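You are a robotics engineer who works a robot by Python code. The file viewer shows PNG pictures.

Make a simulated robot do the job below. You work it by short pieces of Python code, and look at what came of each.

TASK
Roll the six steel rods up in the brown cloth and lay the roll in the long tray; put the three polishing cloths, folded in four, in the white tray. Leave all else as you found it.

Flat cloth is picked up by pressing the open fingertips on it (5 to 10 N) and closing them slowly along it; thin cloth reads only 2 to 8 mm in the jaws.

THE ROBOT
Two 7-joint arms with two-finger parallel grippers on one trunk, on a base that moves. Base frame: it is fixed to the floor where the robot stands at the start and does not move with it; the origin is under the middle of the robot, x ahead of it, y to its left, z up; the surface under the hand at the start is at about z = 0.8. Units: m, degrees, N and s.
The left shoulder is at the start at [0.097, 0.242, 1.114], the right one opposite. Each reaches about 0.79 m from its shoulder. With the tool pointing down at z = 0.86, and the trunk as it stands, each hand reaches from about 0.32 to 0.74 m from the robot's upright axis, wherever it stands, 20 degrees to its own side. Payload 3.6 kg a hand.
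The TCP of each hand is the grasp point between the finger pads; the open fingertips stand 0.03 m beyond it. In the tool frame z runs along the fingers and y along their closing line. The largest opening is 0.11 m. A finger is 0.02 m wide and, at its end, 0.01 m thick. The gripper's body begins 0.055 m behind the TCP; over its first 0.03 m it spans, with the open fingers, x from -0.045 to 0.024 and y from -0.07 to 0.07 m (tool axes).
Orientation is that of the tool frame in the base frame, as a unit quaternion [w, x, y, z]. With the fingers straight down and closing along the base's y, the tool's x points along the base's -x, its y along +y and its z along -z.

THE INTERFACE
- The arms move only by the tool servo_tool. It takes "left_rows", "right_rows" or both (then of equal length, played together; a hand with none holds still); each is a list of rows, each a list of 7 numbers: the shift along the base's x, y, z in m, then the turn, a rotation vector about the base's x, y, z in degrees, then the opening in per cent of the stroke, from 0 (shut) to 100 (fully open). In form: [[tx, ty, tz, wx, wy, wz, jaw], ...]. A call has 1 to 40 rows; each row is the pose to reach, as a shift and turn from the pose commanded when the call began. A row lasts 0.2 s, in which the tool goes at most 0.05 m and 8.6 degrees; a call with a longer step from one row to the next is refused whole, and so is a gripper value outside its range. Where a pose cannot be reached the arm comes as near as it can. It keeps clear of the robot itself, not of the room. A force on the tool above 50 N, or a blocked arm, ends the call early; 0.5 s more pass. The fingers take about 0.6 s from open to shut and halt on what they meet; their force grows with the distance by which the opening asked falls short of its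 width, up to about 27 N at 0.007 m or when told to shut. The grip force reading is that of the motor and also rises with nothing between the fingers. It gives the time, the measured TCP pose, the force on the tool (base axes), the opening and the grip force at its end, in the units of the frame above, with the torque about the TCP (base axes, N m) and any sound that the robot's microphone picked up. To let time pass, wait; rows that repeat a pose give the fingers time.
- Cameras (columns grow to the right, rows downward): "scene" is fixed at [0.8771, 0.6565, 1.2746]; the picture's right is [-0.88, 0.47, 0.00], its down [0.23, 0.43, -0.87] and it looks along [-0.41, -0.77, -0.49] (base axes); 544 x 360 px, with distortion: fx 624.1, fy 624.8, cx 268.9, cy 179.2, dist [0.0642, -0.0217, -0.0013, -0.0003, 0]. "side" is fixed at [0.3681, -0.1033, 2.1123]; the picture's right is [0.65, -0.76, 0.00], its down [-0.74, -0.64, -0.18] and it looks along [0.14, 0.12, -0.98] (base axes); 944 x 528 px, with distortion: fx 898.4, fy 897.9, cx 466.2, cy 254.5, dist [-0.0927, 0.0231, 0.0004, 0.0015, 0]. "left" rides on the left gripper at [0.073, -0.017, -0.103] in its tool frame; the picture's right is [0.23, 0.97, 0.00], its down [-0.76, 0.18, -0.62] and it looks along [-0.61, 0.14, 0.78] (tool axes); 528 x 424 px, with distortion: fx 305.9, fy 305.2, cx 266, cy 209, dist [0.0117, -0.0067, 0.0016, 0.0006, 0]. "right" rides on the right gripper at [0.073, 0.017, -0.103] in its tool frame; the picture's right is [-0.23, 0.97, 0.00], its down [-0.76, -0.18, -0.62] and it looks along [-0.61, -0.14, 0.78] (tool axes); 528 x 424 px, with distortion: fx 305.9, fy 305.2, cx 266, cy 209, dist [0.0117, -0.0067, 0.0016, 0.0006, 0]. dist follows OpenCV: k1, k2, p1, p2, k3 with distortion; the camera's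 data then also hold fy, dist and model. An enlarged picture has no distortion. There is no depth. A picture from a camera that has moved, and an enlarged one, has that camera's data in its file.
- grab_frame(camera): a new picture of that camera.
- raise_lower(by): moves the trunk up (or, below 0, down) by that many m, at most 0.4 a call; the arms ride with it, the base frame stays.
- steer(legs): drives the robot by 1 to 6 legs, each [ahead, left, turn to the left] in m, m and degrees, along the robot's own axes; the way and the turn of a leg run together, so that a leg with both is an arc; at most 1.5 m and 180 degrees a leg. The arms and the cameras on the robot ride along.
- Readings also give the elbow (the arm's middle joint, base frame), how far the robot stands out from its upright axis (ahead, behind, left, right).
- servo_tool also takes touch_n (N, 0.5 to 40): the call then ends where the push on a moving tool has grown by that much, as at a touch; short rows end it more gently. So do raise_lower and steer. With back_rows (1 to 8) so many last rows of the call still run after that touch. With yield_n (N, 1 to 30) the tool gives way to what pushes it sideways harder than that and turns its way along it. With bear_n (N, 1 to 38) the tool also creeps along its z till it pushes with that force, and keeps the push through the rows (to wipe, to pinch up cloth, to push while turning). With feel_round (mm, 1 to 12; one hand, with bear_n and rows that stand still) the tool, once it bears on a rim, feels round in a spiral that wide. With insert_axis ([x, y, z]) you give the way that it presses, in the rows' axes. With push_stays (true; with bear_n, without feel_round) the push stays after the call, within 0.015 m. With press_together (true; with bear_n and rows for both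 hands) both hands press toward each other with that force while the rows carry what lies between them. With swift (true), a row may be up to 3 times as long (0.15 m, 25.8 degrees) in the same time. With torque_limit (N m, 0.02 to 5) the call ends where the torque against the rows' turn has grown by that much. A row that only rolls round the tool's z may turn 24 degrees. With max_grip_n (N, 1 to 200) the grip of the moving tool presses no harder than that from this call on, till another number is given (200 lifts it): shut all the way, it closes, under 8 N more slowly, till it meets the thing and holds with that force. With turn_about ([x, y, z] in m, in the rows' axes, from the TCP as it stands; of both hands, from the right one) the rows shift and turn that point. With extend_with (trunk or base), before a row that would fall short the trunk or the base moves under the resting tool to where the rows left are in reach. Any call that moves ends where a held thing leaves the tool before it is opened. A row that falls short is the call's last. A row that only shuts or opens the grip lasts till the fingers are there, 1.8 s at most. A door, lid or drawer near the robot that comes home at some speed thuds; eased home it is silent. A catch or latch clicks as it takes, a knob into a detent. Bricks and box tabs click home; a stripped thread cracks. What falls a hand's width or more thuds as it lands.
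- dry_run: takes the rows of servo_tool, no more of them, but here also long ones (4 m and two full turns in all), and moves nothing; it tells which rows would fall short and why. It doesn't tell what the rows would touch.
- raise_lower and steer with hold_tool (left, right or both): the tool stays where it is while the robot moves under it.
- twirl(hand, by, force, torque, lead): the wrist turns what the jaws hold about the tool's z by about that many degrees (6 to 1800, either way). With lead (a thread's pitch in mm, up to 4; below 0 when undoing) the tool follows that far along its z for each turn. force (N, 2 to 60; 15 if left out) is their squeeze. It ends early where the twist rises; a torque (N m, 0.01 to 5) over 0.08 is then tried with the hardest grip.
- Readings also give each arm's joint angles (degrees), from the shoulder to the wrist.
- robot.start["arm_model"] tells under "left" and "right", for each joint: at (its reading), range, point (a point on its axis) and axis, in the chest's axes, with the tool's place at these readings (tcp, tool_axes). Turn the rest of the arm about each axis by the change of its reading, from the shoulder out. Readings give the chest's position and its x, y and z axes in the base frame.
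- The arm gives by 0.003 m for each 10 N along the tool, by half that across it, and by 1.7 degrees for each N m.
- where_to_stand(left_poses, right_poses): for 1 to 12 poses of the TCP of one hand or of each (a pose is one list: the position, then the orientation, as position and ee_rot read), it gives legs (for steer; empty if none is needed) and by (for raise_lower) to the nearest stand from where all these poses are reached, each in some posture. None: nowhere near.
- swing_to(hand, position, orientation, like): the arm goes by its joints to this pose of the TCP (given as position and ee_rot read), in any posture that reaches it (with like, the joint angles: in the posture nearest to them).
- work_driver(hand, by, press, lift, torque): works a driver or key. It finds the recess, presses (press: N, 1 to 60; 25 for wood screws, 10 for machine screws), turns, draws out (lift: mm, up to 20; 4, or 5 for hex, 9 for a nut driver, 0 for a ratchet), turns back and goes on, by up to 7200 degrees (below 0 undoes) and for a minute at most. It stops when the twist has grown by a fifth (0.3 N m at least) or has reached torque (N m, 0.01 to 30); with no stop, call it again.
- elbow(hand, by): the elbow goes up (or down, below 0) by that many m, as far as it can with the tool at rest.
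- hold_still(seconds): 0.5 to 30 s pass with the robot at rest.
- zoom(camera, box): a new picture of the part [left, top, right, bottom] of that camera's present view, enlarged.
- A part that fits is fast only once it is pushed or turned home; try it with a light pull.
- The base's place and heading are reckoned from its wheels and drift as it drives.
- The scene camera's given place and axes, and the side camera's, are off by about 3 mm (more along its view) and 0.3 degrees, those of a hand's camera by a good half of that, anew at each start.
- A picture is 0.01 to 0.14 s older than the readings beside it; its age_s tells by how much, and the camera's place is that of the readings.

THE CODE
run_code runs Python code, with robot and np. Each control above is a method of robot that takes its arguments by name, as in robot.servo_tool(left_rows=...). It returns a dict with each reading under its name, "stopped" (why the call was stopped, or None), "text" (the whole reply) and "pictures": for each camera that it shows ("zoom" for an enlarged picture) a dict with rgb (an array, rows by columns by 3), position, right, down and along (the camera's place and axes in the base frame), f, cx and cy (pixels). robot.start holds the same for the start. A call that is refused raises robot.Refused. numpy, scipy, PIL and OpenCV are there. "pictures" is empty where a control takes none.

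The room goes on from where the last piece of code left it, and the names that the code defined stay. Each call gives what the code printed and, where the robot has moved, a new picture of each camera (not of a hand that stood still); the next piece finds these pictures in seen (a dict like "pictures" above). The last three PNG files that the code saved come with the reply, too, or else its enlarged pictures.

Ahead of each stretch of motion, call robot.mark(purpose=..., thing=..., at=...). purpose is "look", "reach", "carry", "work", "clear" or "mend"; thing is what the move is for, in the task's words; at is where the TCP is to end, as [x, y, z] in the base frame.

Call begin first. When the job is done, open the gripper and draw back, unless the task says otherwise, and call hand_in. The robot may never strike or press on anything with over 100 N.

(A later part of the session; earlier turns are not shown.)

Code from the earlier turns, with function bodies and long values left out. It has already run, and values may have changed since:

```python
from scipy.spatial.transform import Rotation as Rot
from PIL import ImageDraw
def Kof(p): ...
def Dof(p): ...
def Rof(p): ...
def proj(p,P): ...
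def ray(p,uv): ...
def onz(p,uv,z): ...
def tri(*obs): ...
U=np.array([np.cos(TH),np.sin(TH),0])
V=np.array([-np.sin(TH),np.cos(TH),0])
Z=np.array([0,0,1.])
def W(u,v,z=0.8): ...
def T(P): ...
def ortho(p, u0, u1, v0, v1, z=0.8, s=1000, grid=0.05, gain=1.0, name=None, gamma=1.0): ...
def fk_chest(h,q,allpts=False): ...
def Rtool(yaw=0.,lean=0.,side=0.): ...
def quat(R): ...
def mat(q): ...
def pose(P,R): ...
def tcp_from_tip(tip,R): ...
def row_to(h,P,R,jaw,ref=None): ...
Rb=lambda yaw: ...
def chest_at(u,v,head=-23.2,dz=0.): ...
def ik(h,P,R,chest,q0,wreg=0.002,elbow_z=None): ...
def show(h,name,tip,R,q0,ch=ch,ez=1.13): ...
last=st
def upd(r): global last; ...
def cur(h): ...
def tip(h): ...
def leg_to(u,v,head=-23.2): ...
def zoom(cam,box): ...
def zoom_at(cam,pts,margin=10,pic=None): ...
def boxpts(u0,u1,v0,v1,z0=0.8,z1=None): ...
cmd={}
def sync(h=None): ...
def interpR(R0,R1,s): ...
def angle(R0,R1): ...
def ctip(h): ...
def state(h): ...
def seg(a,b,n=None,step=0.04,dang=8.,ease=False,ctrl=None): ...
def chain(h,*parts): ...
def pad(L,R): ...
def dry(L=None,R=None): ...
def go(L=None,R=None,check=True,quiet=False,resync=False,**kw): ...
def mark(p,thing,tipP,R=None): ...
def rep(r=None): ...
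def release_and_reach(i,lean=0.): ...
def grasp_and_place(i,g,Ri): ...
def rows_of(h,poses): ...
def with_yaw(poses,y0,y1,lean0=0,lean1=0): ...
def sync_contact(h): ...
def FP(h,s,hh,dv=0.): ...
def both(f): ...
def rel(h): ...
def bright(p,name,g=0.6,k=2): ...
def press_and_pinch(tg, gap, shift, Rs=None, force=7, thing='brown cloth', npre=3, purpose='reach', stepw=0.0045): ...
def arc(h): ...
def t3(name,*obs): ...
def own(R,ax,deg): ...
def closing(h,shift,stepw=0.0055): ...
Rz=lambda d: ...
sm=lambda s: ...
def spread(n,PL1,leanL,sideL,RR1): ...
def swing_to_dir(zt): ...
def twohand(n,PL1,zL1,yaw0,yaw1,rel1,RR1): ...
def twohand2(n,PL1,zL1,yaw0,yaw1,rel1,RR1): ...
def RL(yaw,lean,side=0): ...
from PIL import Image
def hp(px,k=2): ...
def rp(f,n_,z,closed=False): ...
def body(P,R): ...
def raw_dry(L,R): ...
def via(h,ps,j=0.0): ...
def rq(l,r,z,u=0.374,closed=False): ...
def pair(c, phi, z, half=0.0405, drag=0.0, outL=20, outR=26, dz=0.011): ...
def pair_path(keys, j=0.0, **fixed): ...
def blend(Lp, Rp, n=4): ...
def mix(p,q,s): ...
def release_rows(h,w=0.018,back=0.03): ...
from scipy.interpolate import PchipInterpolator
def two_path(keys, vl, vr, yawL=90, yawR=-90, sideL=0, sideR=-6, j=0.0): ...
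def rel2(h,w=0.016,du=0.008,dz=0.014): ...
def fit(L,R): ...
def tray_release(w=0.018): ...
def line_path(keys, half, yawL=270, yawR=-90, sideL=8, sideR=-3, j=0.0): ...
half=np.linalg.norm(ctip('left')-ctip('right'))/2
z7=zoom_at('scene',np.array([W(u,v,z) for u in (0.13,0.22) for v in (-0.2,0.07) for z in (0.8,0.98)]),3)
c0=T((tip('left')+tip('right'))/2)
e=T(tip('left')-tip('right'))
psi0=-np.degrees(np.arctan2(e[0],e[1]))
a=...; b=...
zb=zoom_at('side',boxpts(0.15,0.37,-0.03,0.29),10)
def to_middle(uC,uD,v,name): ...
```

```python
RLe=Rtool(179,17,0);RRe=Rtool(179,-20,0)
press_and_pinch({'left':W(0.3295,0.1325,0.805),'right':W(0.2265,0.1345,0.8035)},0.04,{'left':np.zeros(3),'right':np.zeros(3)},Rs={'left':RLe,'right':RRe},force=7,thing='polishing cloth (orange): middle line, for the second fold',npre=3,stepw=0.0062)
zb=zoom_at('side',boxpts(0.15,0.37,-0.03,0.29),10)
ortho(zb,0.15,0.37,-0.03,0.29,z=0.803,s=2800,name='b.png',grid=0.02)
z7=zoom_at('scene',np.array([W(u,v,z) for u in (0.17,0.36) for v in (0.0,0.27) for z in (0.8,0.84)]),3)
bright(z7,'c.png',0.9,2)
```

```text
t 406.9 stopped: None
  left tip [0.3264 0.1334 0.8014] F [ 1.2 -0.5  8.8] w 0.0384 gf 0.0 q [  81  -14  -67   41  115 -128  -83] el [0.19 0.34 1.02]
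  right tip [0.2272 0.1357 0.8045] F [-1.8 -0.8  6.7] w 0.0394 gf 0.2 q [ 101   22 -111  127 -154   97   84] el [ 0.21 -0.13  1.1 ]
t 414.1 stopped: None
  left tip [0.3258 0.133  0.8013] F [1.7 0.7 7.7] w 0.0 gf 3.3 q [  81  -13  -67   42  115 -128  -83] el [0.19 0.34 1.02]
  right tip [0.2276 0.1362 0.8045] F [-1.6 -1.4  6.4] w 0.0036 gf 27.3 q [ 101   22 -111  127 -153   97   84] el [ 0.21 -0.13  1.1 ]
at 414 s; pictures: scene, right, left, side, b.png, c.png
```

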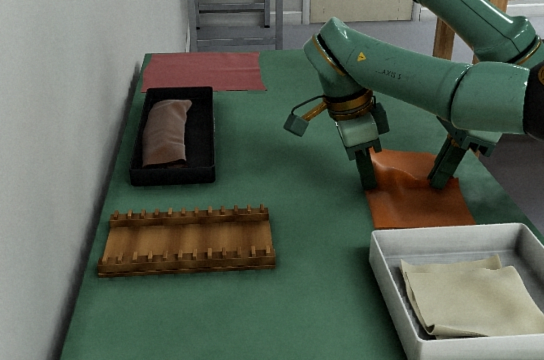

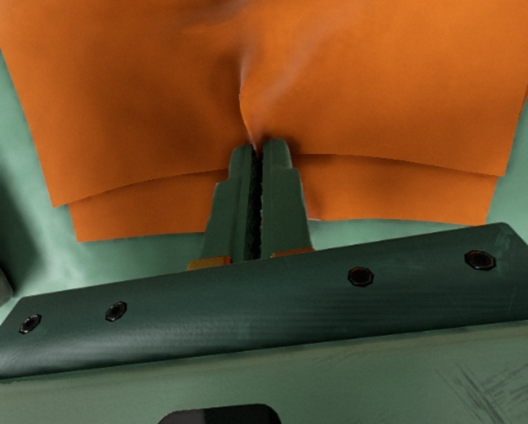

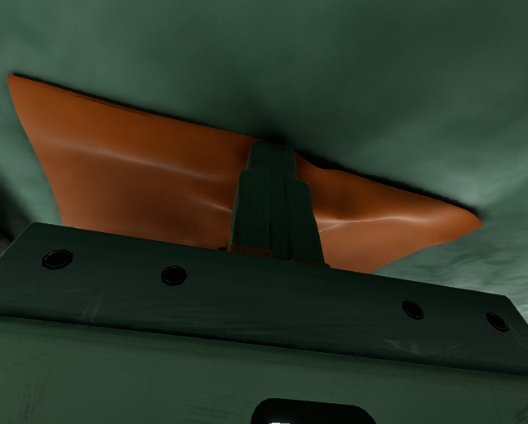

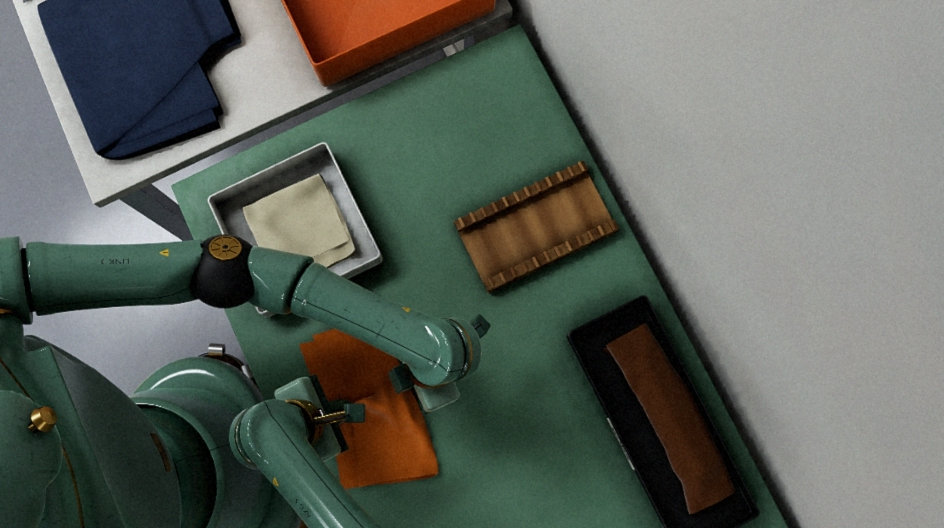

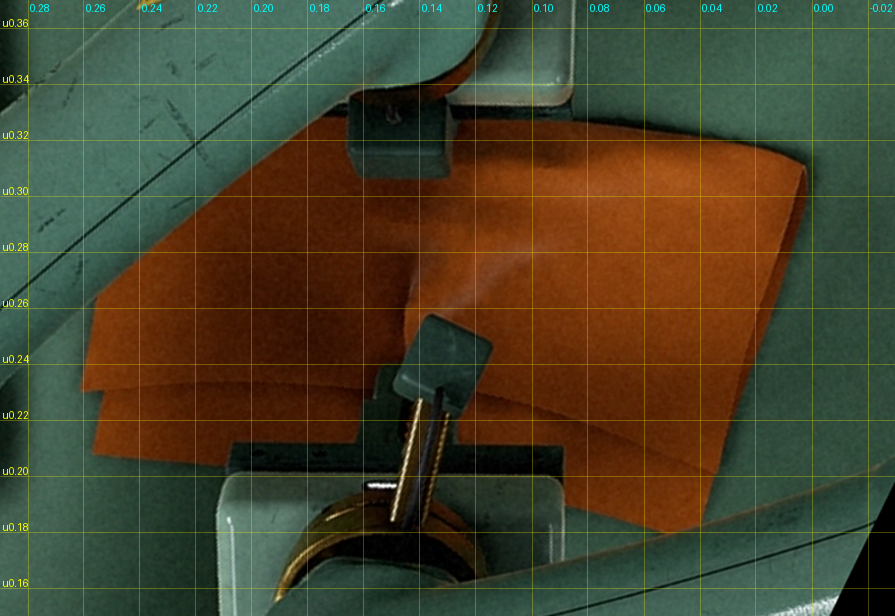

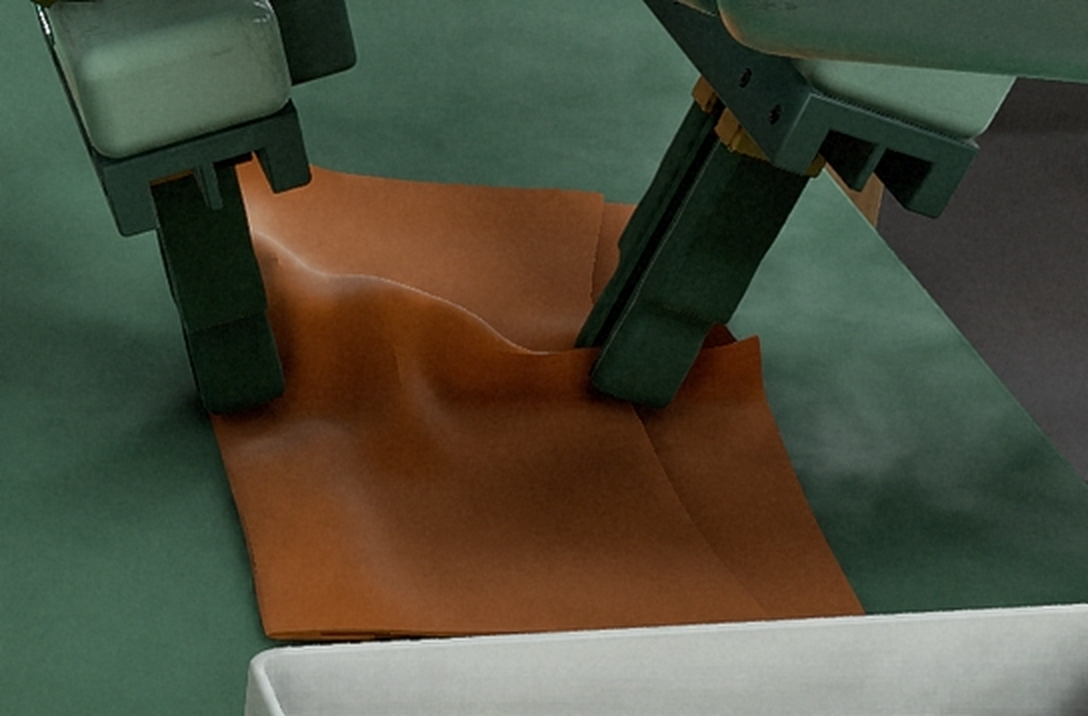

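```python
pl=robot.grab_frame(camera='left')['pictures']['left']
ortho(pl,0.25,0.37,-0.03,0.29,z=0.803,s=2800,name='a.png',grid=0.02,gamma=0.7)
z5=zoom('left',[170,90,380,250]);bright(z5,'b.png',0.6,2)
for px in ((9,75),(130,107),(245,134),(310,163),(400,189),(482,224)): print(px,T(onz(pl,px,0.803)))
print(T(tip('left')))
```

```text
(9, 75) [0.3482 0.2396 0.803 ]
(130, 107) [0.3439 0.1953 0.803 ]
(245, 134) [0.3412 0.1465 0.803 ]
(310, 163) [0.3308 0.113  0.803 ]
(400, 189) [0.324  0.0617 0.803 ]
(482, 224) [ 0.3068 -0.001   0.803 ]
[0.3258 0.133  0.8013]
at 414 s; pictures: a.png, b.png
```

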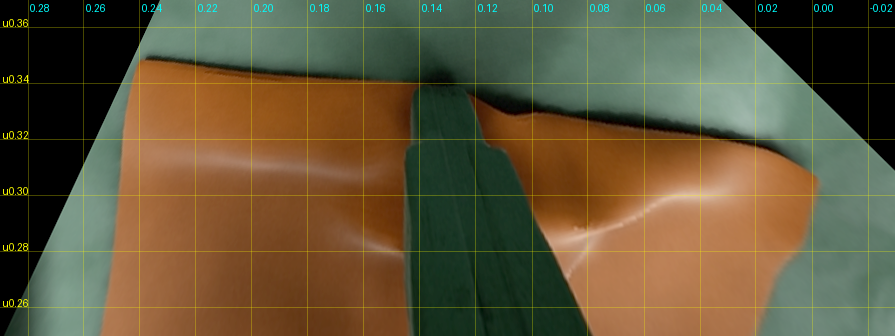

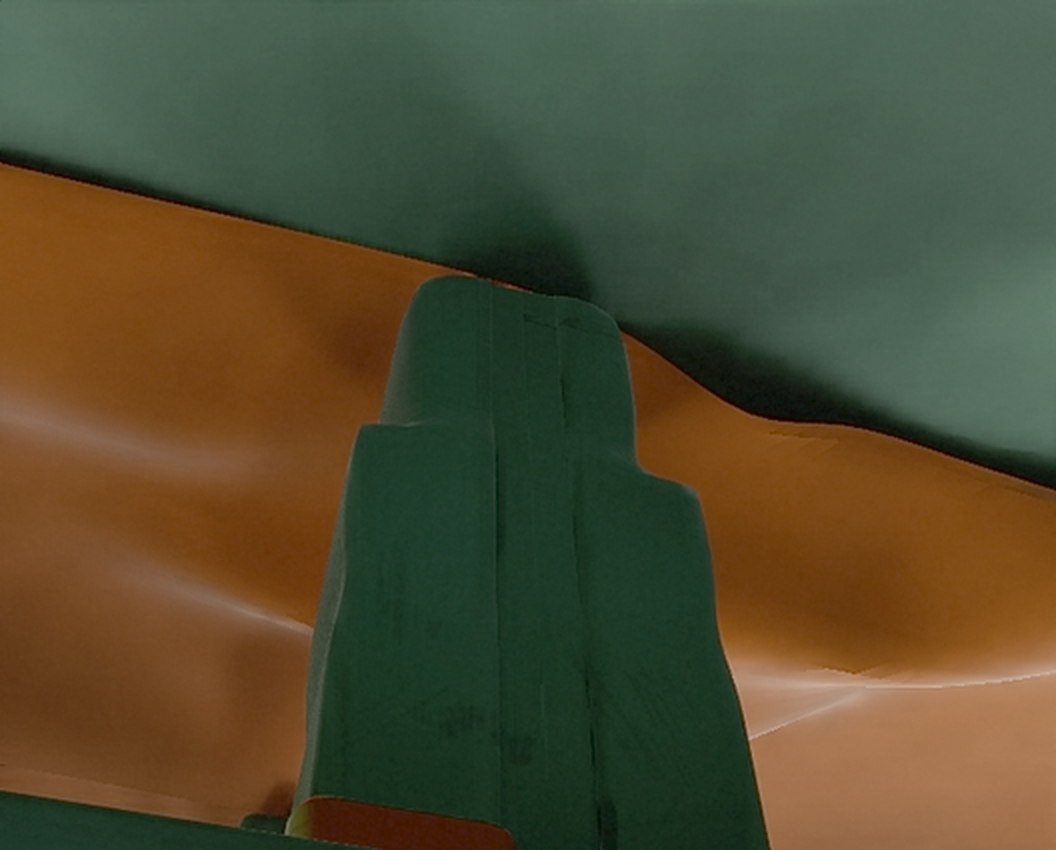

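```python
import inspect
for h in ('left','right'):
    print(h,T(tip(h)),T(ctip(h)),cmd[h][2],last[h+'_grip_width'],last[h+'_wrist_force'])
zb=zoom_at('side',boxpts(0.15,0.39,-0.03,0.29),10)
ortho(zb,0.15,0.39,-0.03,0.29,z=0.803,s=2800,name='b.png',grid=0.02)
pl=robot.grab_frame(camera='left')['pictures']['left'];pr=robot.grab_frame(camera='right')['pictures']['right']
ortho(pl,0.15,0.39,-0.03,0.29,z=0.803,s=2800,name='a.png',grid=0.02,gamma=0.7)
zs=zoom_at('scene',boxpts(0.15,0.39,-0.03,0.29),10)
Image.fromarray(zs['rgb']).save('c.png')
```

```text
left [0.3258 0.133  0.8013] [0.3252 0.1329 0.799 ] 0.0 0.0 [1.8, 0.0, 7.7]
right [0.2276 0.1362 0.8045] [0.2282 0.1365 0.8026] 0.0 0.0036 [-2.0, -0.7, 6.4]
at 414 s; pictures: b.png, a.png, c.png
```

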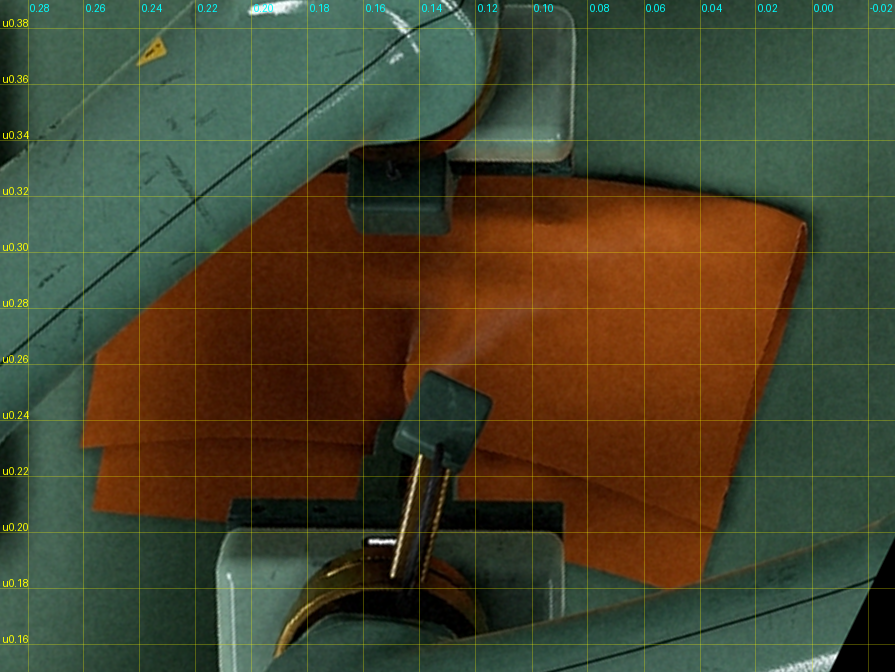

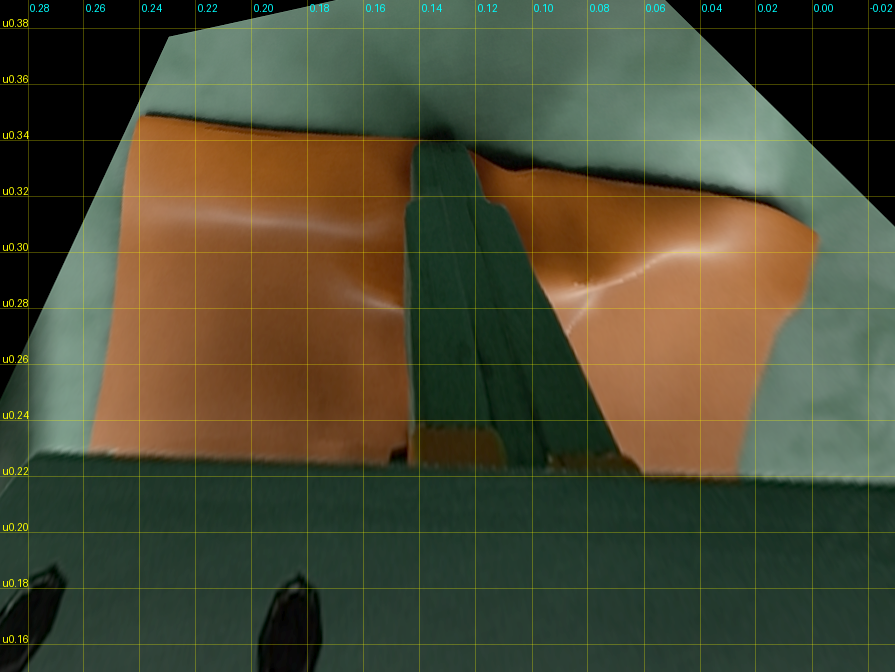

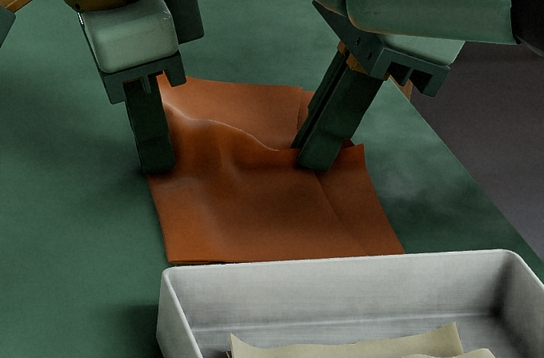

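```python
RLn=Rtool(174,16,0)
Lp=chain('left',((W(0.3265,0.133,0.812),cmd['left'][1],0.0),dict(n=1)),((W(0.319,0.120,0.828),RLn,0.04),dict(n=3,ease=True)))
mark('mend','orange polishing cloth: pinch the fold anew',W(0.318,0.119,0.803),RLn)
go(Lp,None,max_grip_n=200)
pl=robot.grab_frame(camera='left')['pictures']['left']
ortho(pl,0.15,0.39,-0.03,0.29,z=0.803,s=2800,name='a.png',grid=0.02,gamma=0.7)
zs=zoom_at('scene',boxpts(0.15,0.39,-0.03,0.29),10)
Image.fromarray(zs['rgb']).resize((1088,720),Image.BICUBIC).save('c.png')
```

```text
t 415.4 stopped: None
  left tip [0.3195 0.1204 0.8276] F [ 0.4 -0.4  0.1] w 0.04 gf 0.1 q [  83  -14  -67   46  119 -132  -82] el [0.19 0.34 1.03]
  right tip [0.2277 0.1361 0.8045] F [-2.2 -1.8  9.2] w 0.0036 gf 26.8 q [ 101   22 -111  127 -153   97   84] el [ 0.21 -0.13  1.1 ]
at 415 s; pictures: scene, left, side, a.png, c.png
```

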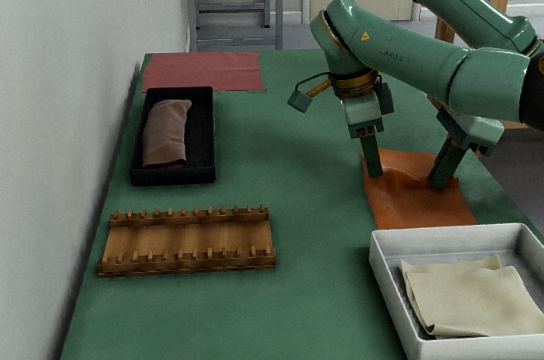

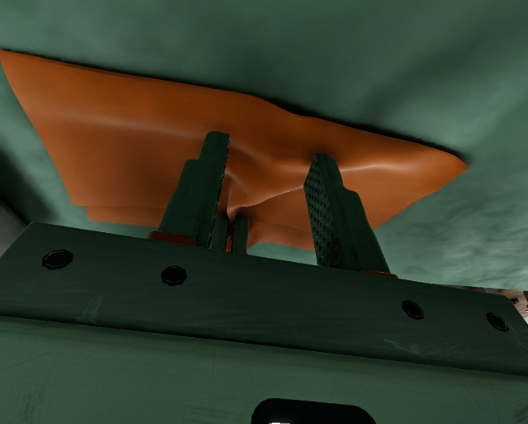

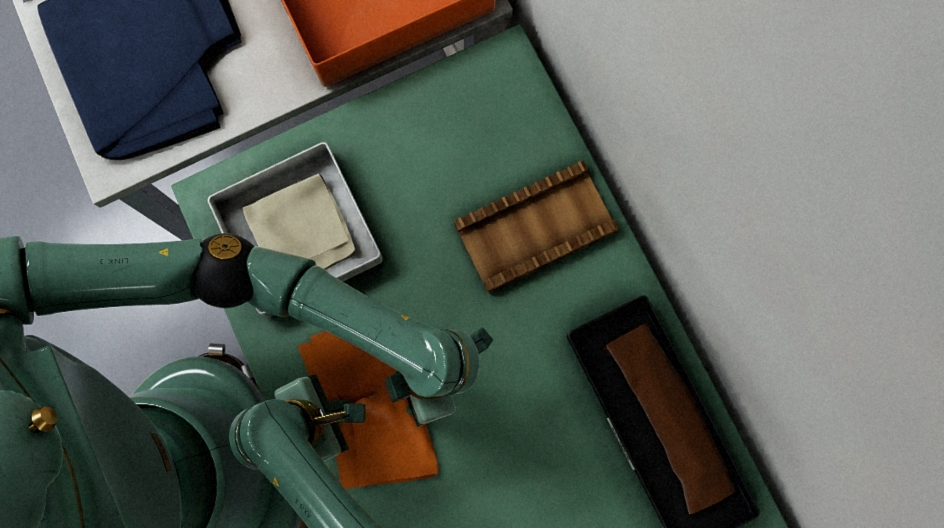

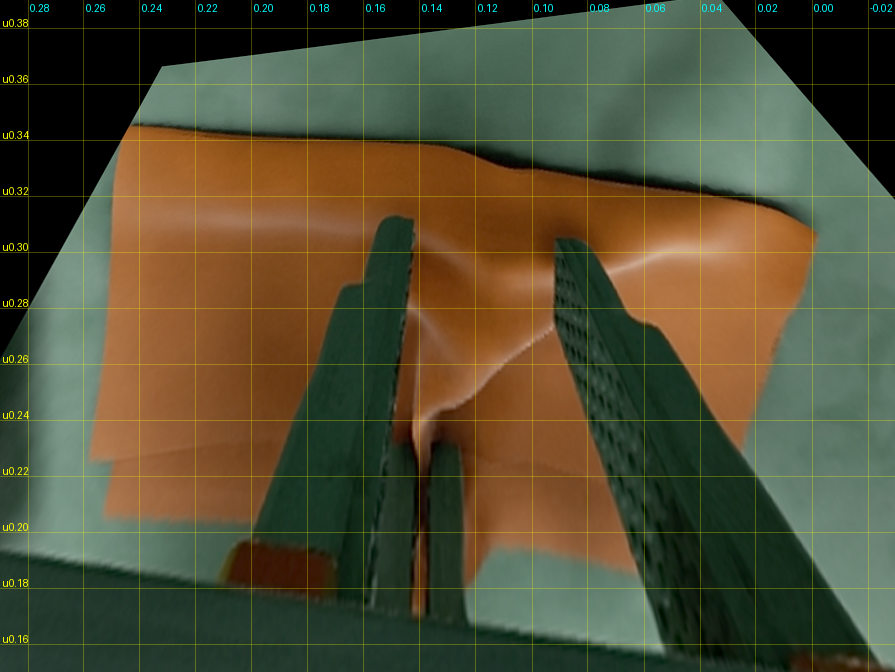

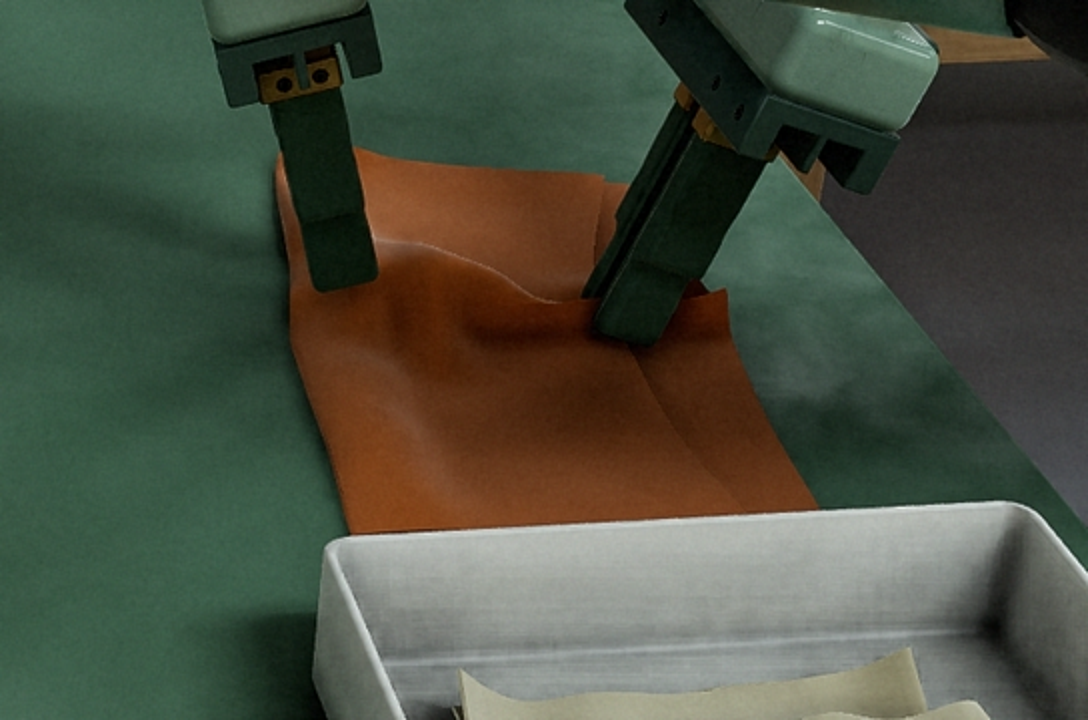

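```python
RLn=Rtool(171,16,0)
press_and_pinch({'left':W(0.3168,0.119,0.8035)},0.04,{'left':np.zeros(3)},Rs={'left':RLn},force=7,npre=2,stepw=0.0062,thing='orange polishing cloth: middle of the fold edge',purpose='mend')
pl=robot.grab_frame(camera='left')['pictures']['left']
ortho(pl,0.15,0.39,-0.03,0.29,z=0.803,s=2800,name='a.png',grid=0.02,gamma=0.7)
zs=zoom_at('scene',boxpts(0.15,0.39,-0.03,0.29),10)
Image.fromarray(zs['rgb']).resize((1088,720),Image.BICUBIC).save('c.png')
```

```text
t 417.4 stopped: None
  left tip [0.3167 0.1196 0.8027] F [ 1.7 -0.5  7.7] w 0.04 gf 0.0 q [  80  -15  -67   44  113 -129  -88] el [0.18 0.34 1.02]
  right tip [0.2277 0.1362 0.8045] F [-1.6 -1.7  9.3] w 0.0036 gf 27.1 q [ 101   22 -111  127 -153   97   84] el [ 0.21 -0.13  1.1 ]
t 420.2 stopped: None
  left tip [0.3158 0.1192 0.8019] F [-0.6  0.2  5.3] w 0.0076 gf 17.3 q [  80  -14  -67   45  113 -129  -88] el [0.19 0.34 1.01]
  right tip [0.2277 0.1361 0.8045] F [-1.6 -1.7  9.2] w 0.0036 gf 27.2 q [ 101   22 -111  127 -153   97   84] el [ 0.21 -0.13  1.1 ]
at 420 s; pictures: scene, left, side, a.png, c.png
```

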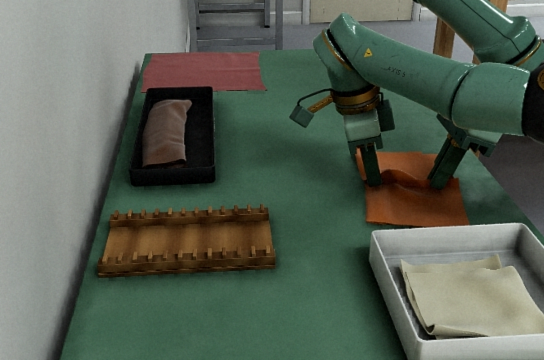

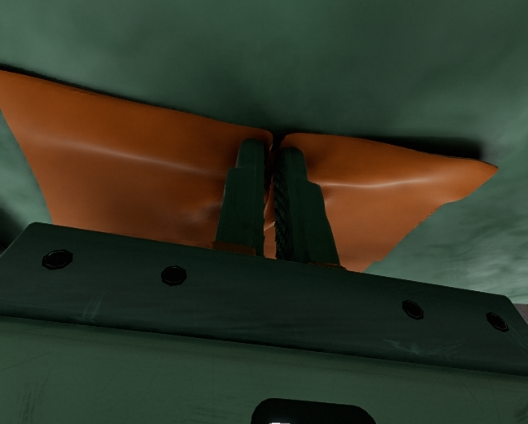

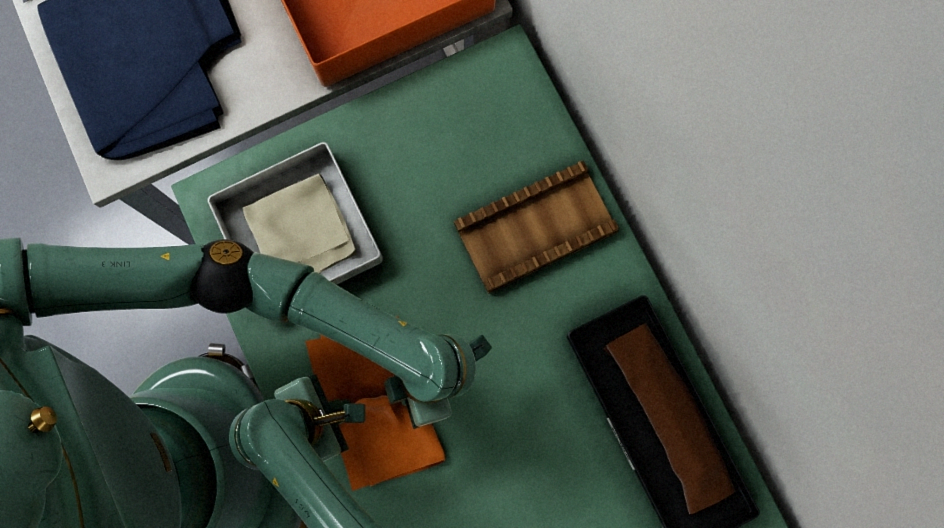

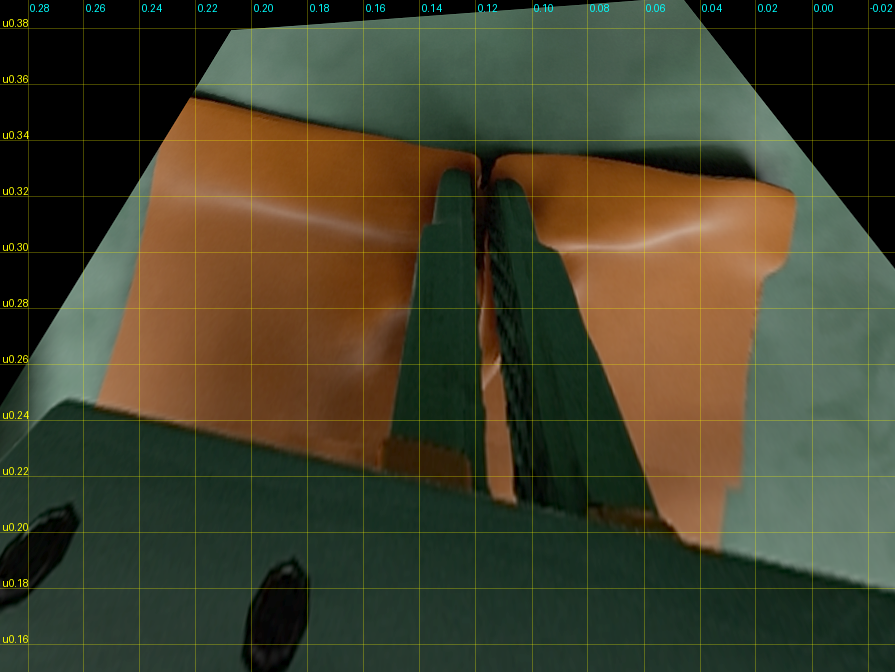

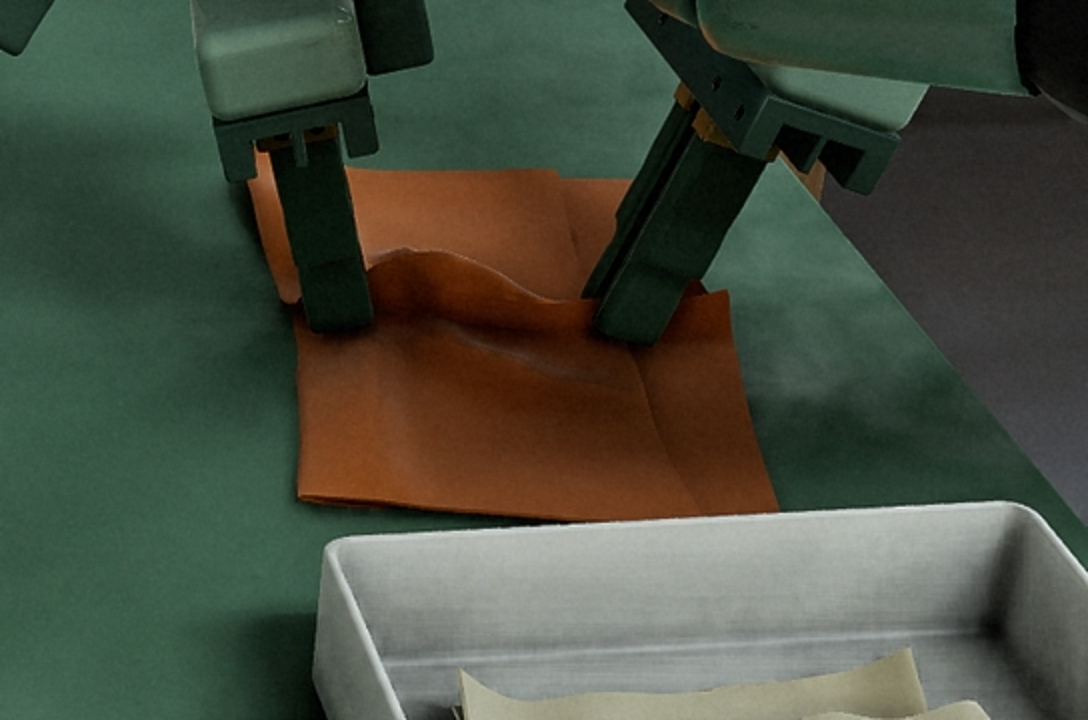

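```python
tl,tr=T(tip('left')),T(tip('right'))
uc,vc=(tl[:2]+tr[:2])/2;phi=np.degrees(np.arctan2(*(tl-tr)[[1,0]]));print(uc,vc,phi,np.linalg.norm(tl-tr))
FX=dict(half=0.046,outL=16,outR=20,dz=-0.001)
L0=chain('left',((W(tl[0],tl[1],0.8055),None,0.0),dict(n=2)));R0=chain('right',((W(tr[0],tr[1],0.8065),None,0.0),dict(n=2)))
mark('work','orange polishing cloth: lift by the middle line, second fold',W(0.32,0.12,0.925),cmd['left'][1])
go(L0,R0,max_grip_n=27)
assert last['left_grip_width']>0.002 and last['right_grip_width']>0.002
Lp,Rp=fit(*pair_path([(uc,vc,phi,0.807,0,0),(uc+0.003,vc+0.002,phi+3,0.925,0,5),(0.305,0.18,20,0.968,2,5)],**FX))
go(Lp,Rp,max_grip_n=27)
zs=zoom_at('scene',[W(u,v,z) for u in (0.2,0.42) for v in (0.08,0.28) for z in (0.8,1.0)],10)
Image.fromarray(zs['rgb']).resize((1088,int(1088*zs['rgb'].shape[0]/zs['rgb'].shape[1])),Image.BICUBIC).save('c.png')
```

```text
0.27176014535317744 0.1276846173737364 -10.87869050935769 0.08974188610099938
t 420.9 stopped: None
  left tip [0.3161 0.119  0.8038] F [-0.3  0.1  0.2] w 0.0076 gf 17.0 q [  80  -14  -67   46  114 -129  -87] el [0.19 0.34 1.02]
  right tip [0.2275 0.1359 0.8053] F [-0.8 -0.4 -0.2] w 0.0034 gf 26.7 q [ 101   22 -111  127 -153   97   84] el [ 0.21 -0.13  1.1 ]
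t 423.6 stopped: None
  left tip [0.348  0.1959 0.9665] F [ 0.2 -0.6 -0.1] w 0.0046 gf 9.2 q [  99    5  -71   63  146 -136  -49] el [0.22 0.44 1.11]
  right tip [0.2619 0.1639 0.9675] F [-1.1 -0.2 -0.8] w 0.0034 gf 26.9 q [ 118   24  -94  122 -127   99   49] el [ 0.2  -0.14  1.19]
at 424 s; pictures: scene, right, left, side, c.png
```

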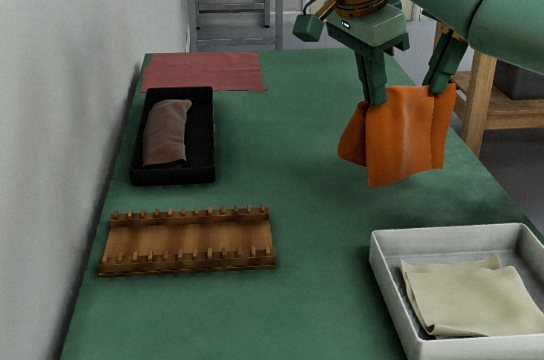

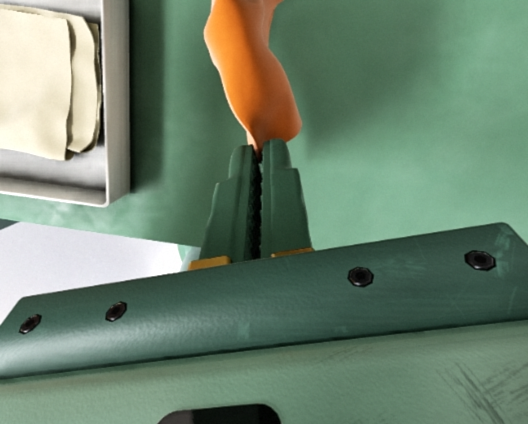

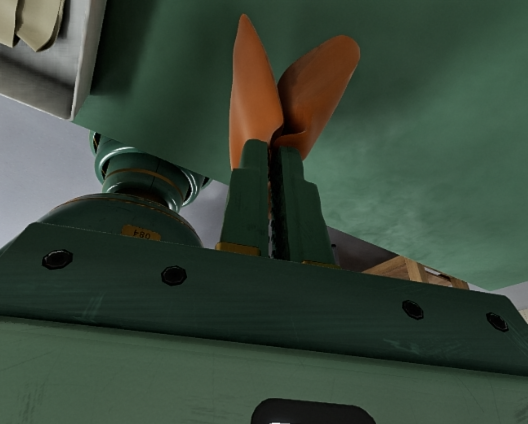

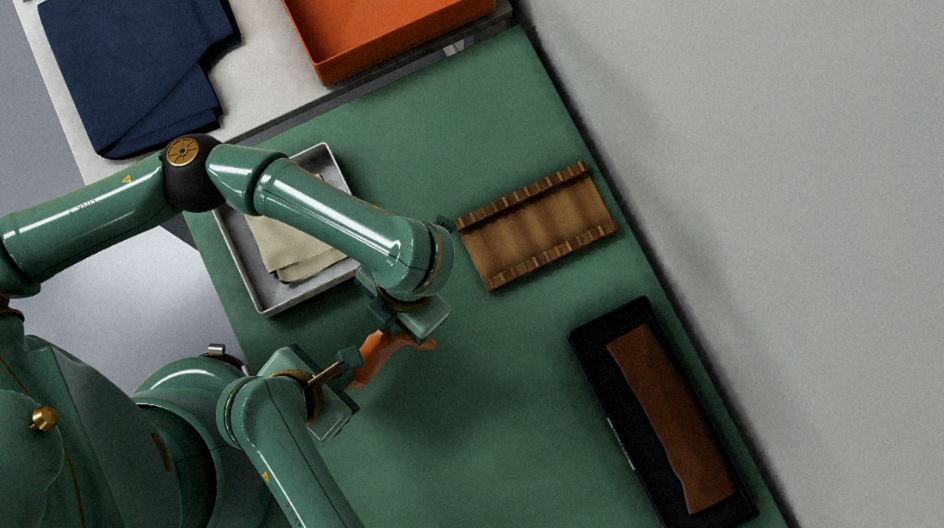

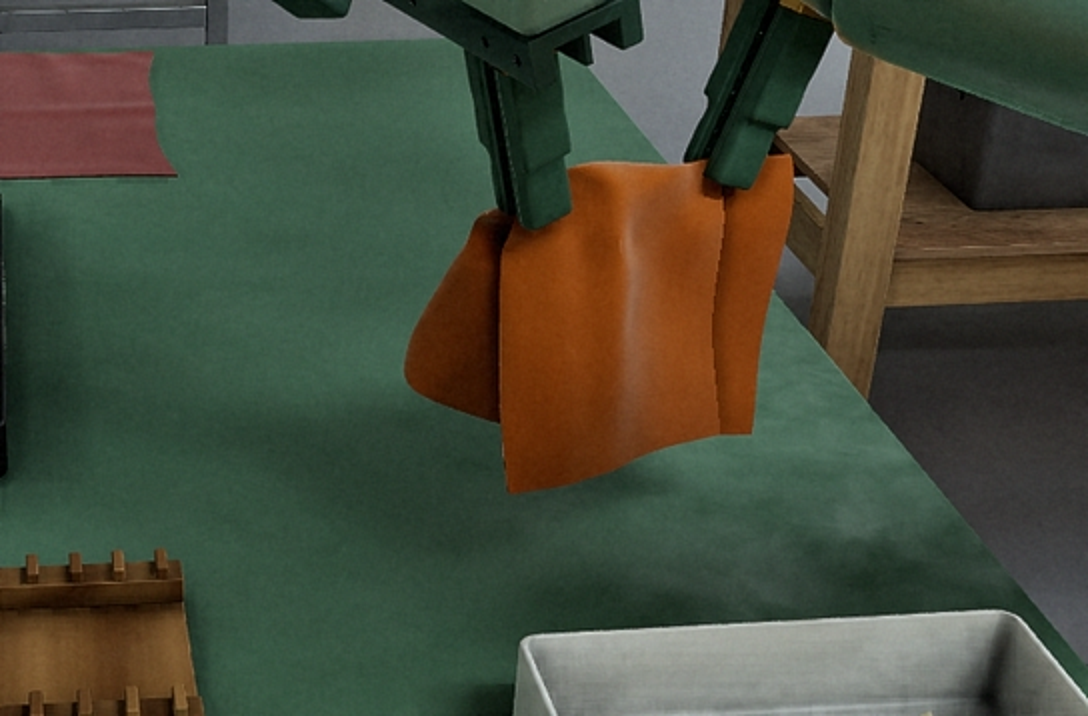

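```python
pl=robot.grab_frame(camera='left')['pictures']['left'];pr=robot.grab_frame(camera='right')['pictures']['right']
zl=zoom('left',[170,0,400,190]);zr=zoom('right',[150,0,380,190])
Image.fromarray(zl['rgb']).resize((920,760),Image.BICUBIC).save('a.png')
Image.fromarray(zr['rgb']).resize((920,760),Image.BICUBIC).save('b.png')
zb=zoom_at('side',[W(u,v,z) for u in (0.22,0.42) for v in (0.08,0.25) for z in (0.82,0.97)],10)
ortho(zb,0.2,0.44,0.05,0.29,z=0.87,s=3000,name='c.png',grid=0.02)
# corners
ps=robot.grab_frame(camera='scene')['pictures']['scene']
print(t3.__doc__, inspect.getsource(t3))
```

```text
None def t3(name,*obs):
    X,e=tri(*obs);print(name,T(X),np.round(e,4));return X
at 426 s; pictures: a.png, b.png, c.png
```

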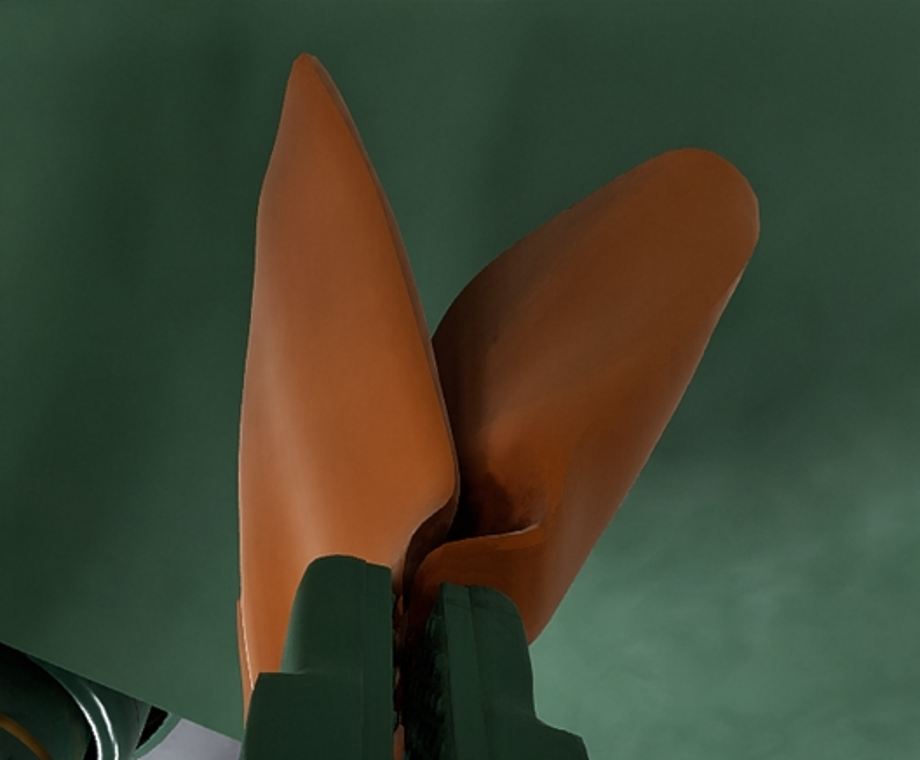

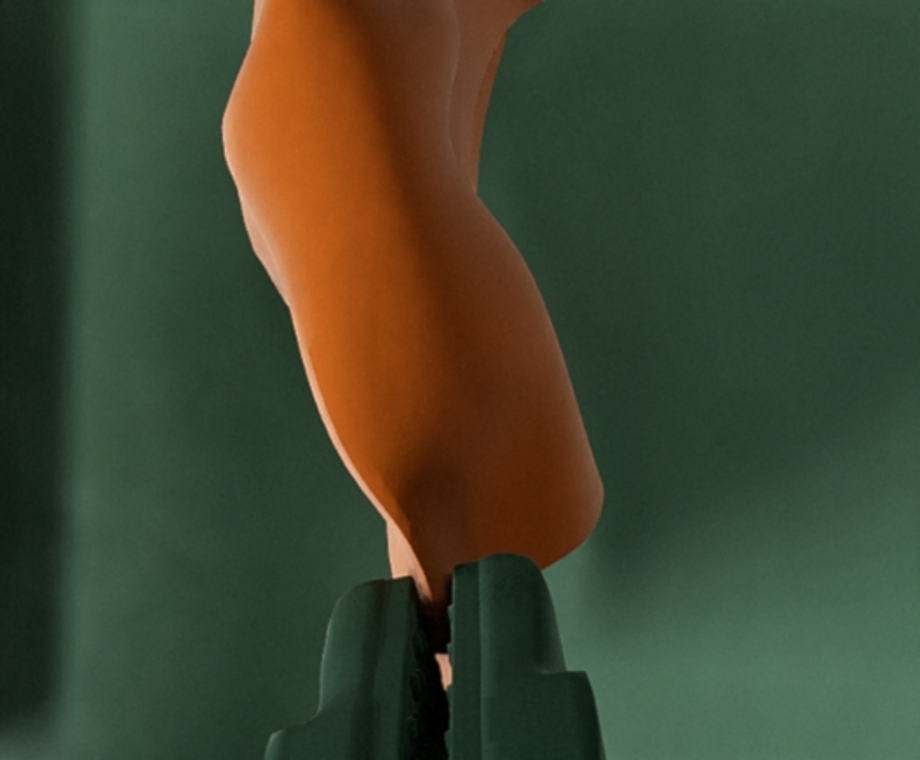

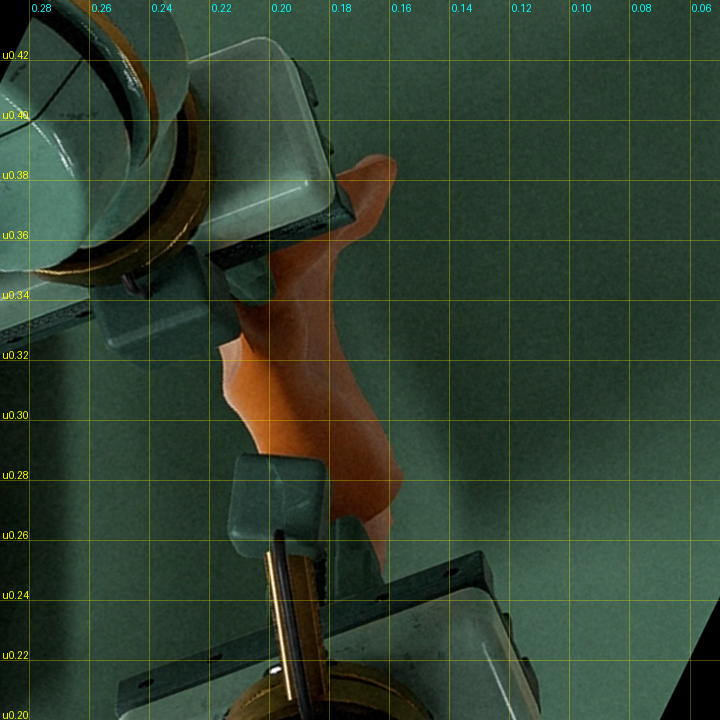

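```python
zs=zoom_at('scene',[W(u,v,z) for u in (0.17,0.38) for v in (0.31,0.52) for z in (0.8,0.85)],4)
im=Image.fromarray(zs['rgb']);k=2;im=im.resize((im.width*k,im.height*k),Image.BICUBIC);d=ImageDraw.Draw(im)
for z,c in ((0.805,'red'),(0.815,'yellow'),(0.825,'cyan'),(0.835,'magenta')):
    q=proj(zs,np.array([W(0.222,v,z) for v in (0.345,0.48)]))*k
    d.line([tuple(q[0]),tuple(q[1])],fill=c)
im.save('a.png')
zr=zoom('right',[0,0,200,230]);Image.fromarray(zr['rgb']).resize((800,920),Image.BICUBIC).save('b.png')
```

```text
at 426 s; pictures: a.png, b.png
```

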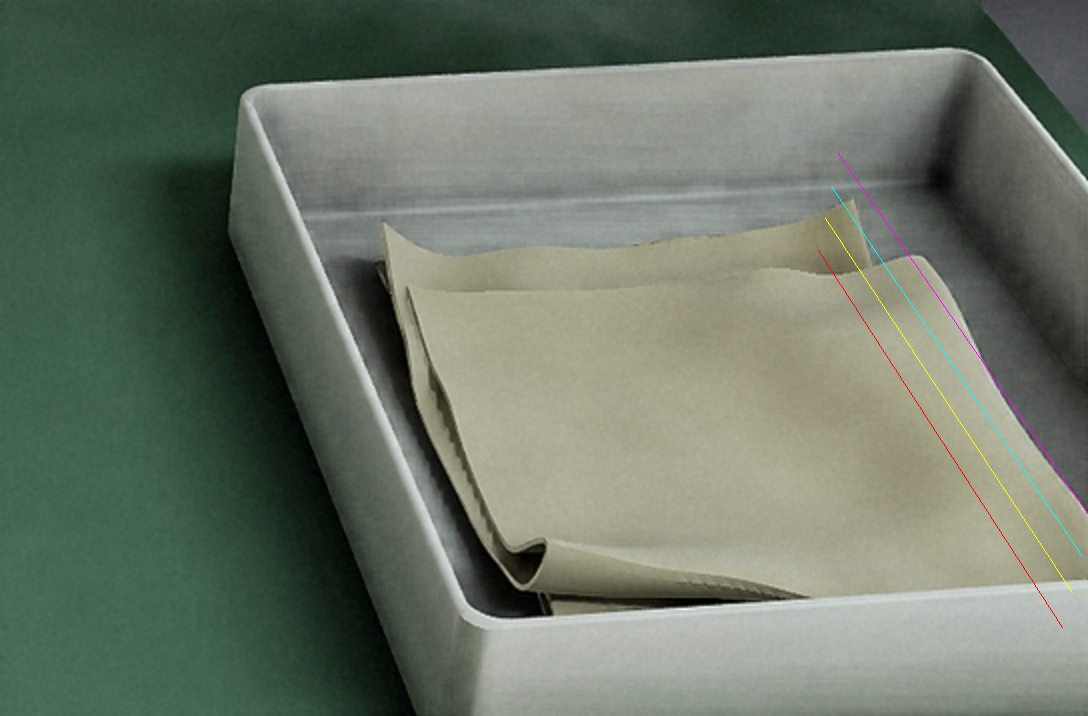

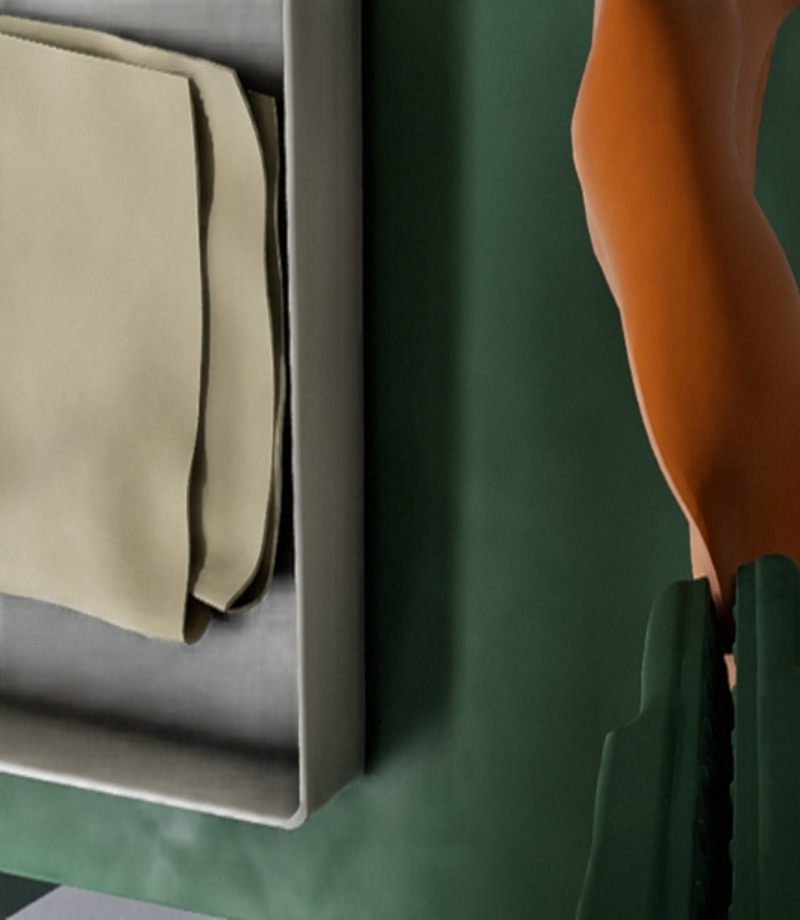

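```python
vv=0.423
keys=[(0.305,0.18,20,0.968,2,0),(0.385,0.31,58,0.975,10,6),(0.415,0.41,86,0.955,17,5),(0.405,vv,90,0.925,20,2),(0.355,vv,90,0.912,22,2),(0.295,vv,90,0.885,25,3),(0.252,vv,90,0.853,27,3),(0.228,vv,90,0.829,28,3)]
Lp,Rp=fit(*pair_path(keys,**FX))
print(len(Lp),dry(Lp,Rp)[:300])
mark('carry','orange polishing cloth, folded in four, into the white tray',Lp[-1][0],Lp[-1][1])
go(Lp,Rp,max_grip_n=27)
zs=zoom_at('scene',[W(u,v,z) for u in (0.17,0.38) for v in (0.31,0.52) for z in (0.8,0.87)],4)
im=Image.fromarray(zs['rgb']);k=2;im=im.resize((im.width*k,im.height*k),Image.BICUBIC);im.save('a.png')
```

```text
24 every row is in reach
t 430.9 stopped: None
  left tip [0.228  0.469  0.8277] F [ 0.3 -0.3  0.3] w 0.0045 gf 8.8 q [ 50  85 -61 140  68 -59 -15] el [-0.05  0.75  1.08]
  right tip [0.2275 0.3764 0.8288] F [-1.4 -0.6 -0.4] w 0.0034 gf 27.4 q [ 105  -11 -111  102 -150   76   12] el [0.21 0.04 1.12]
at 431 s; pictures: scene, right, left, side, a.png
```

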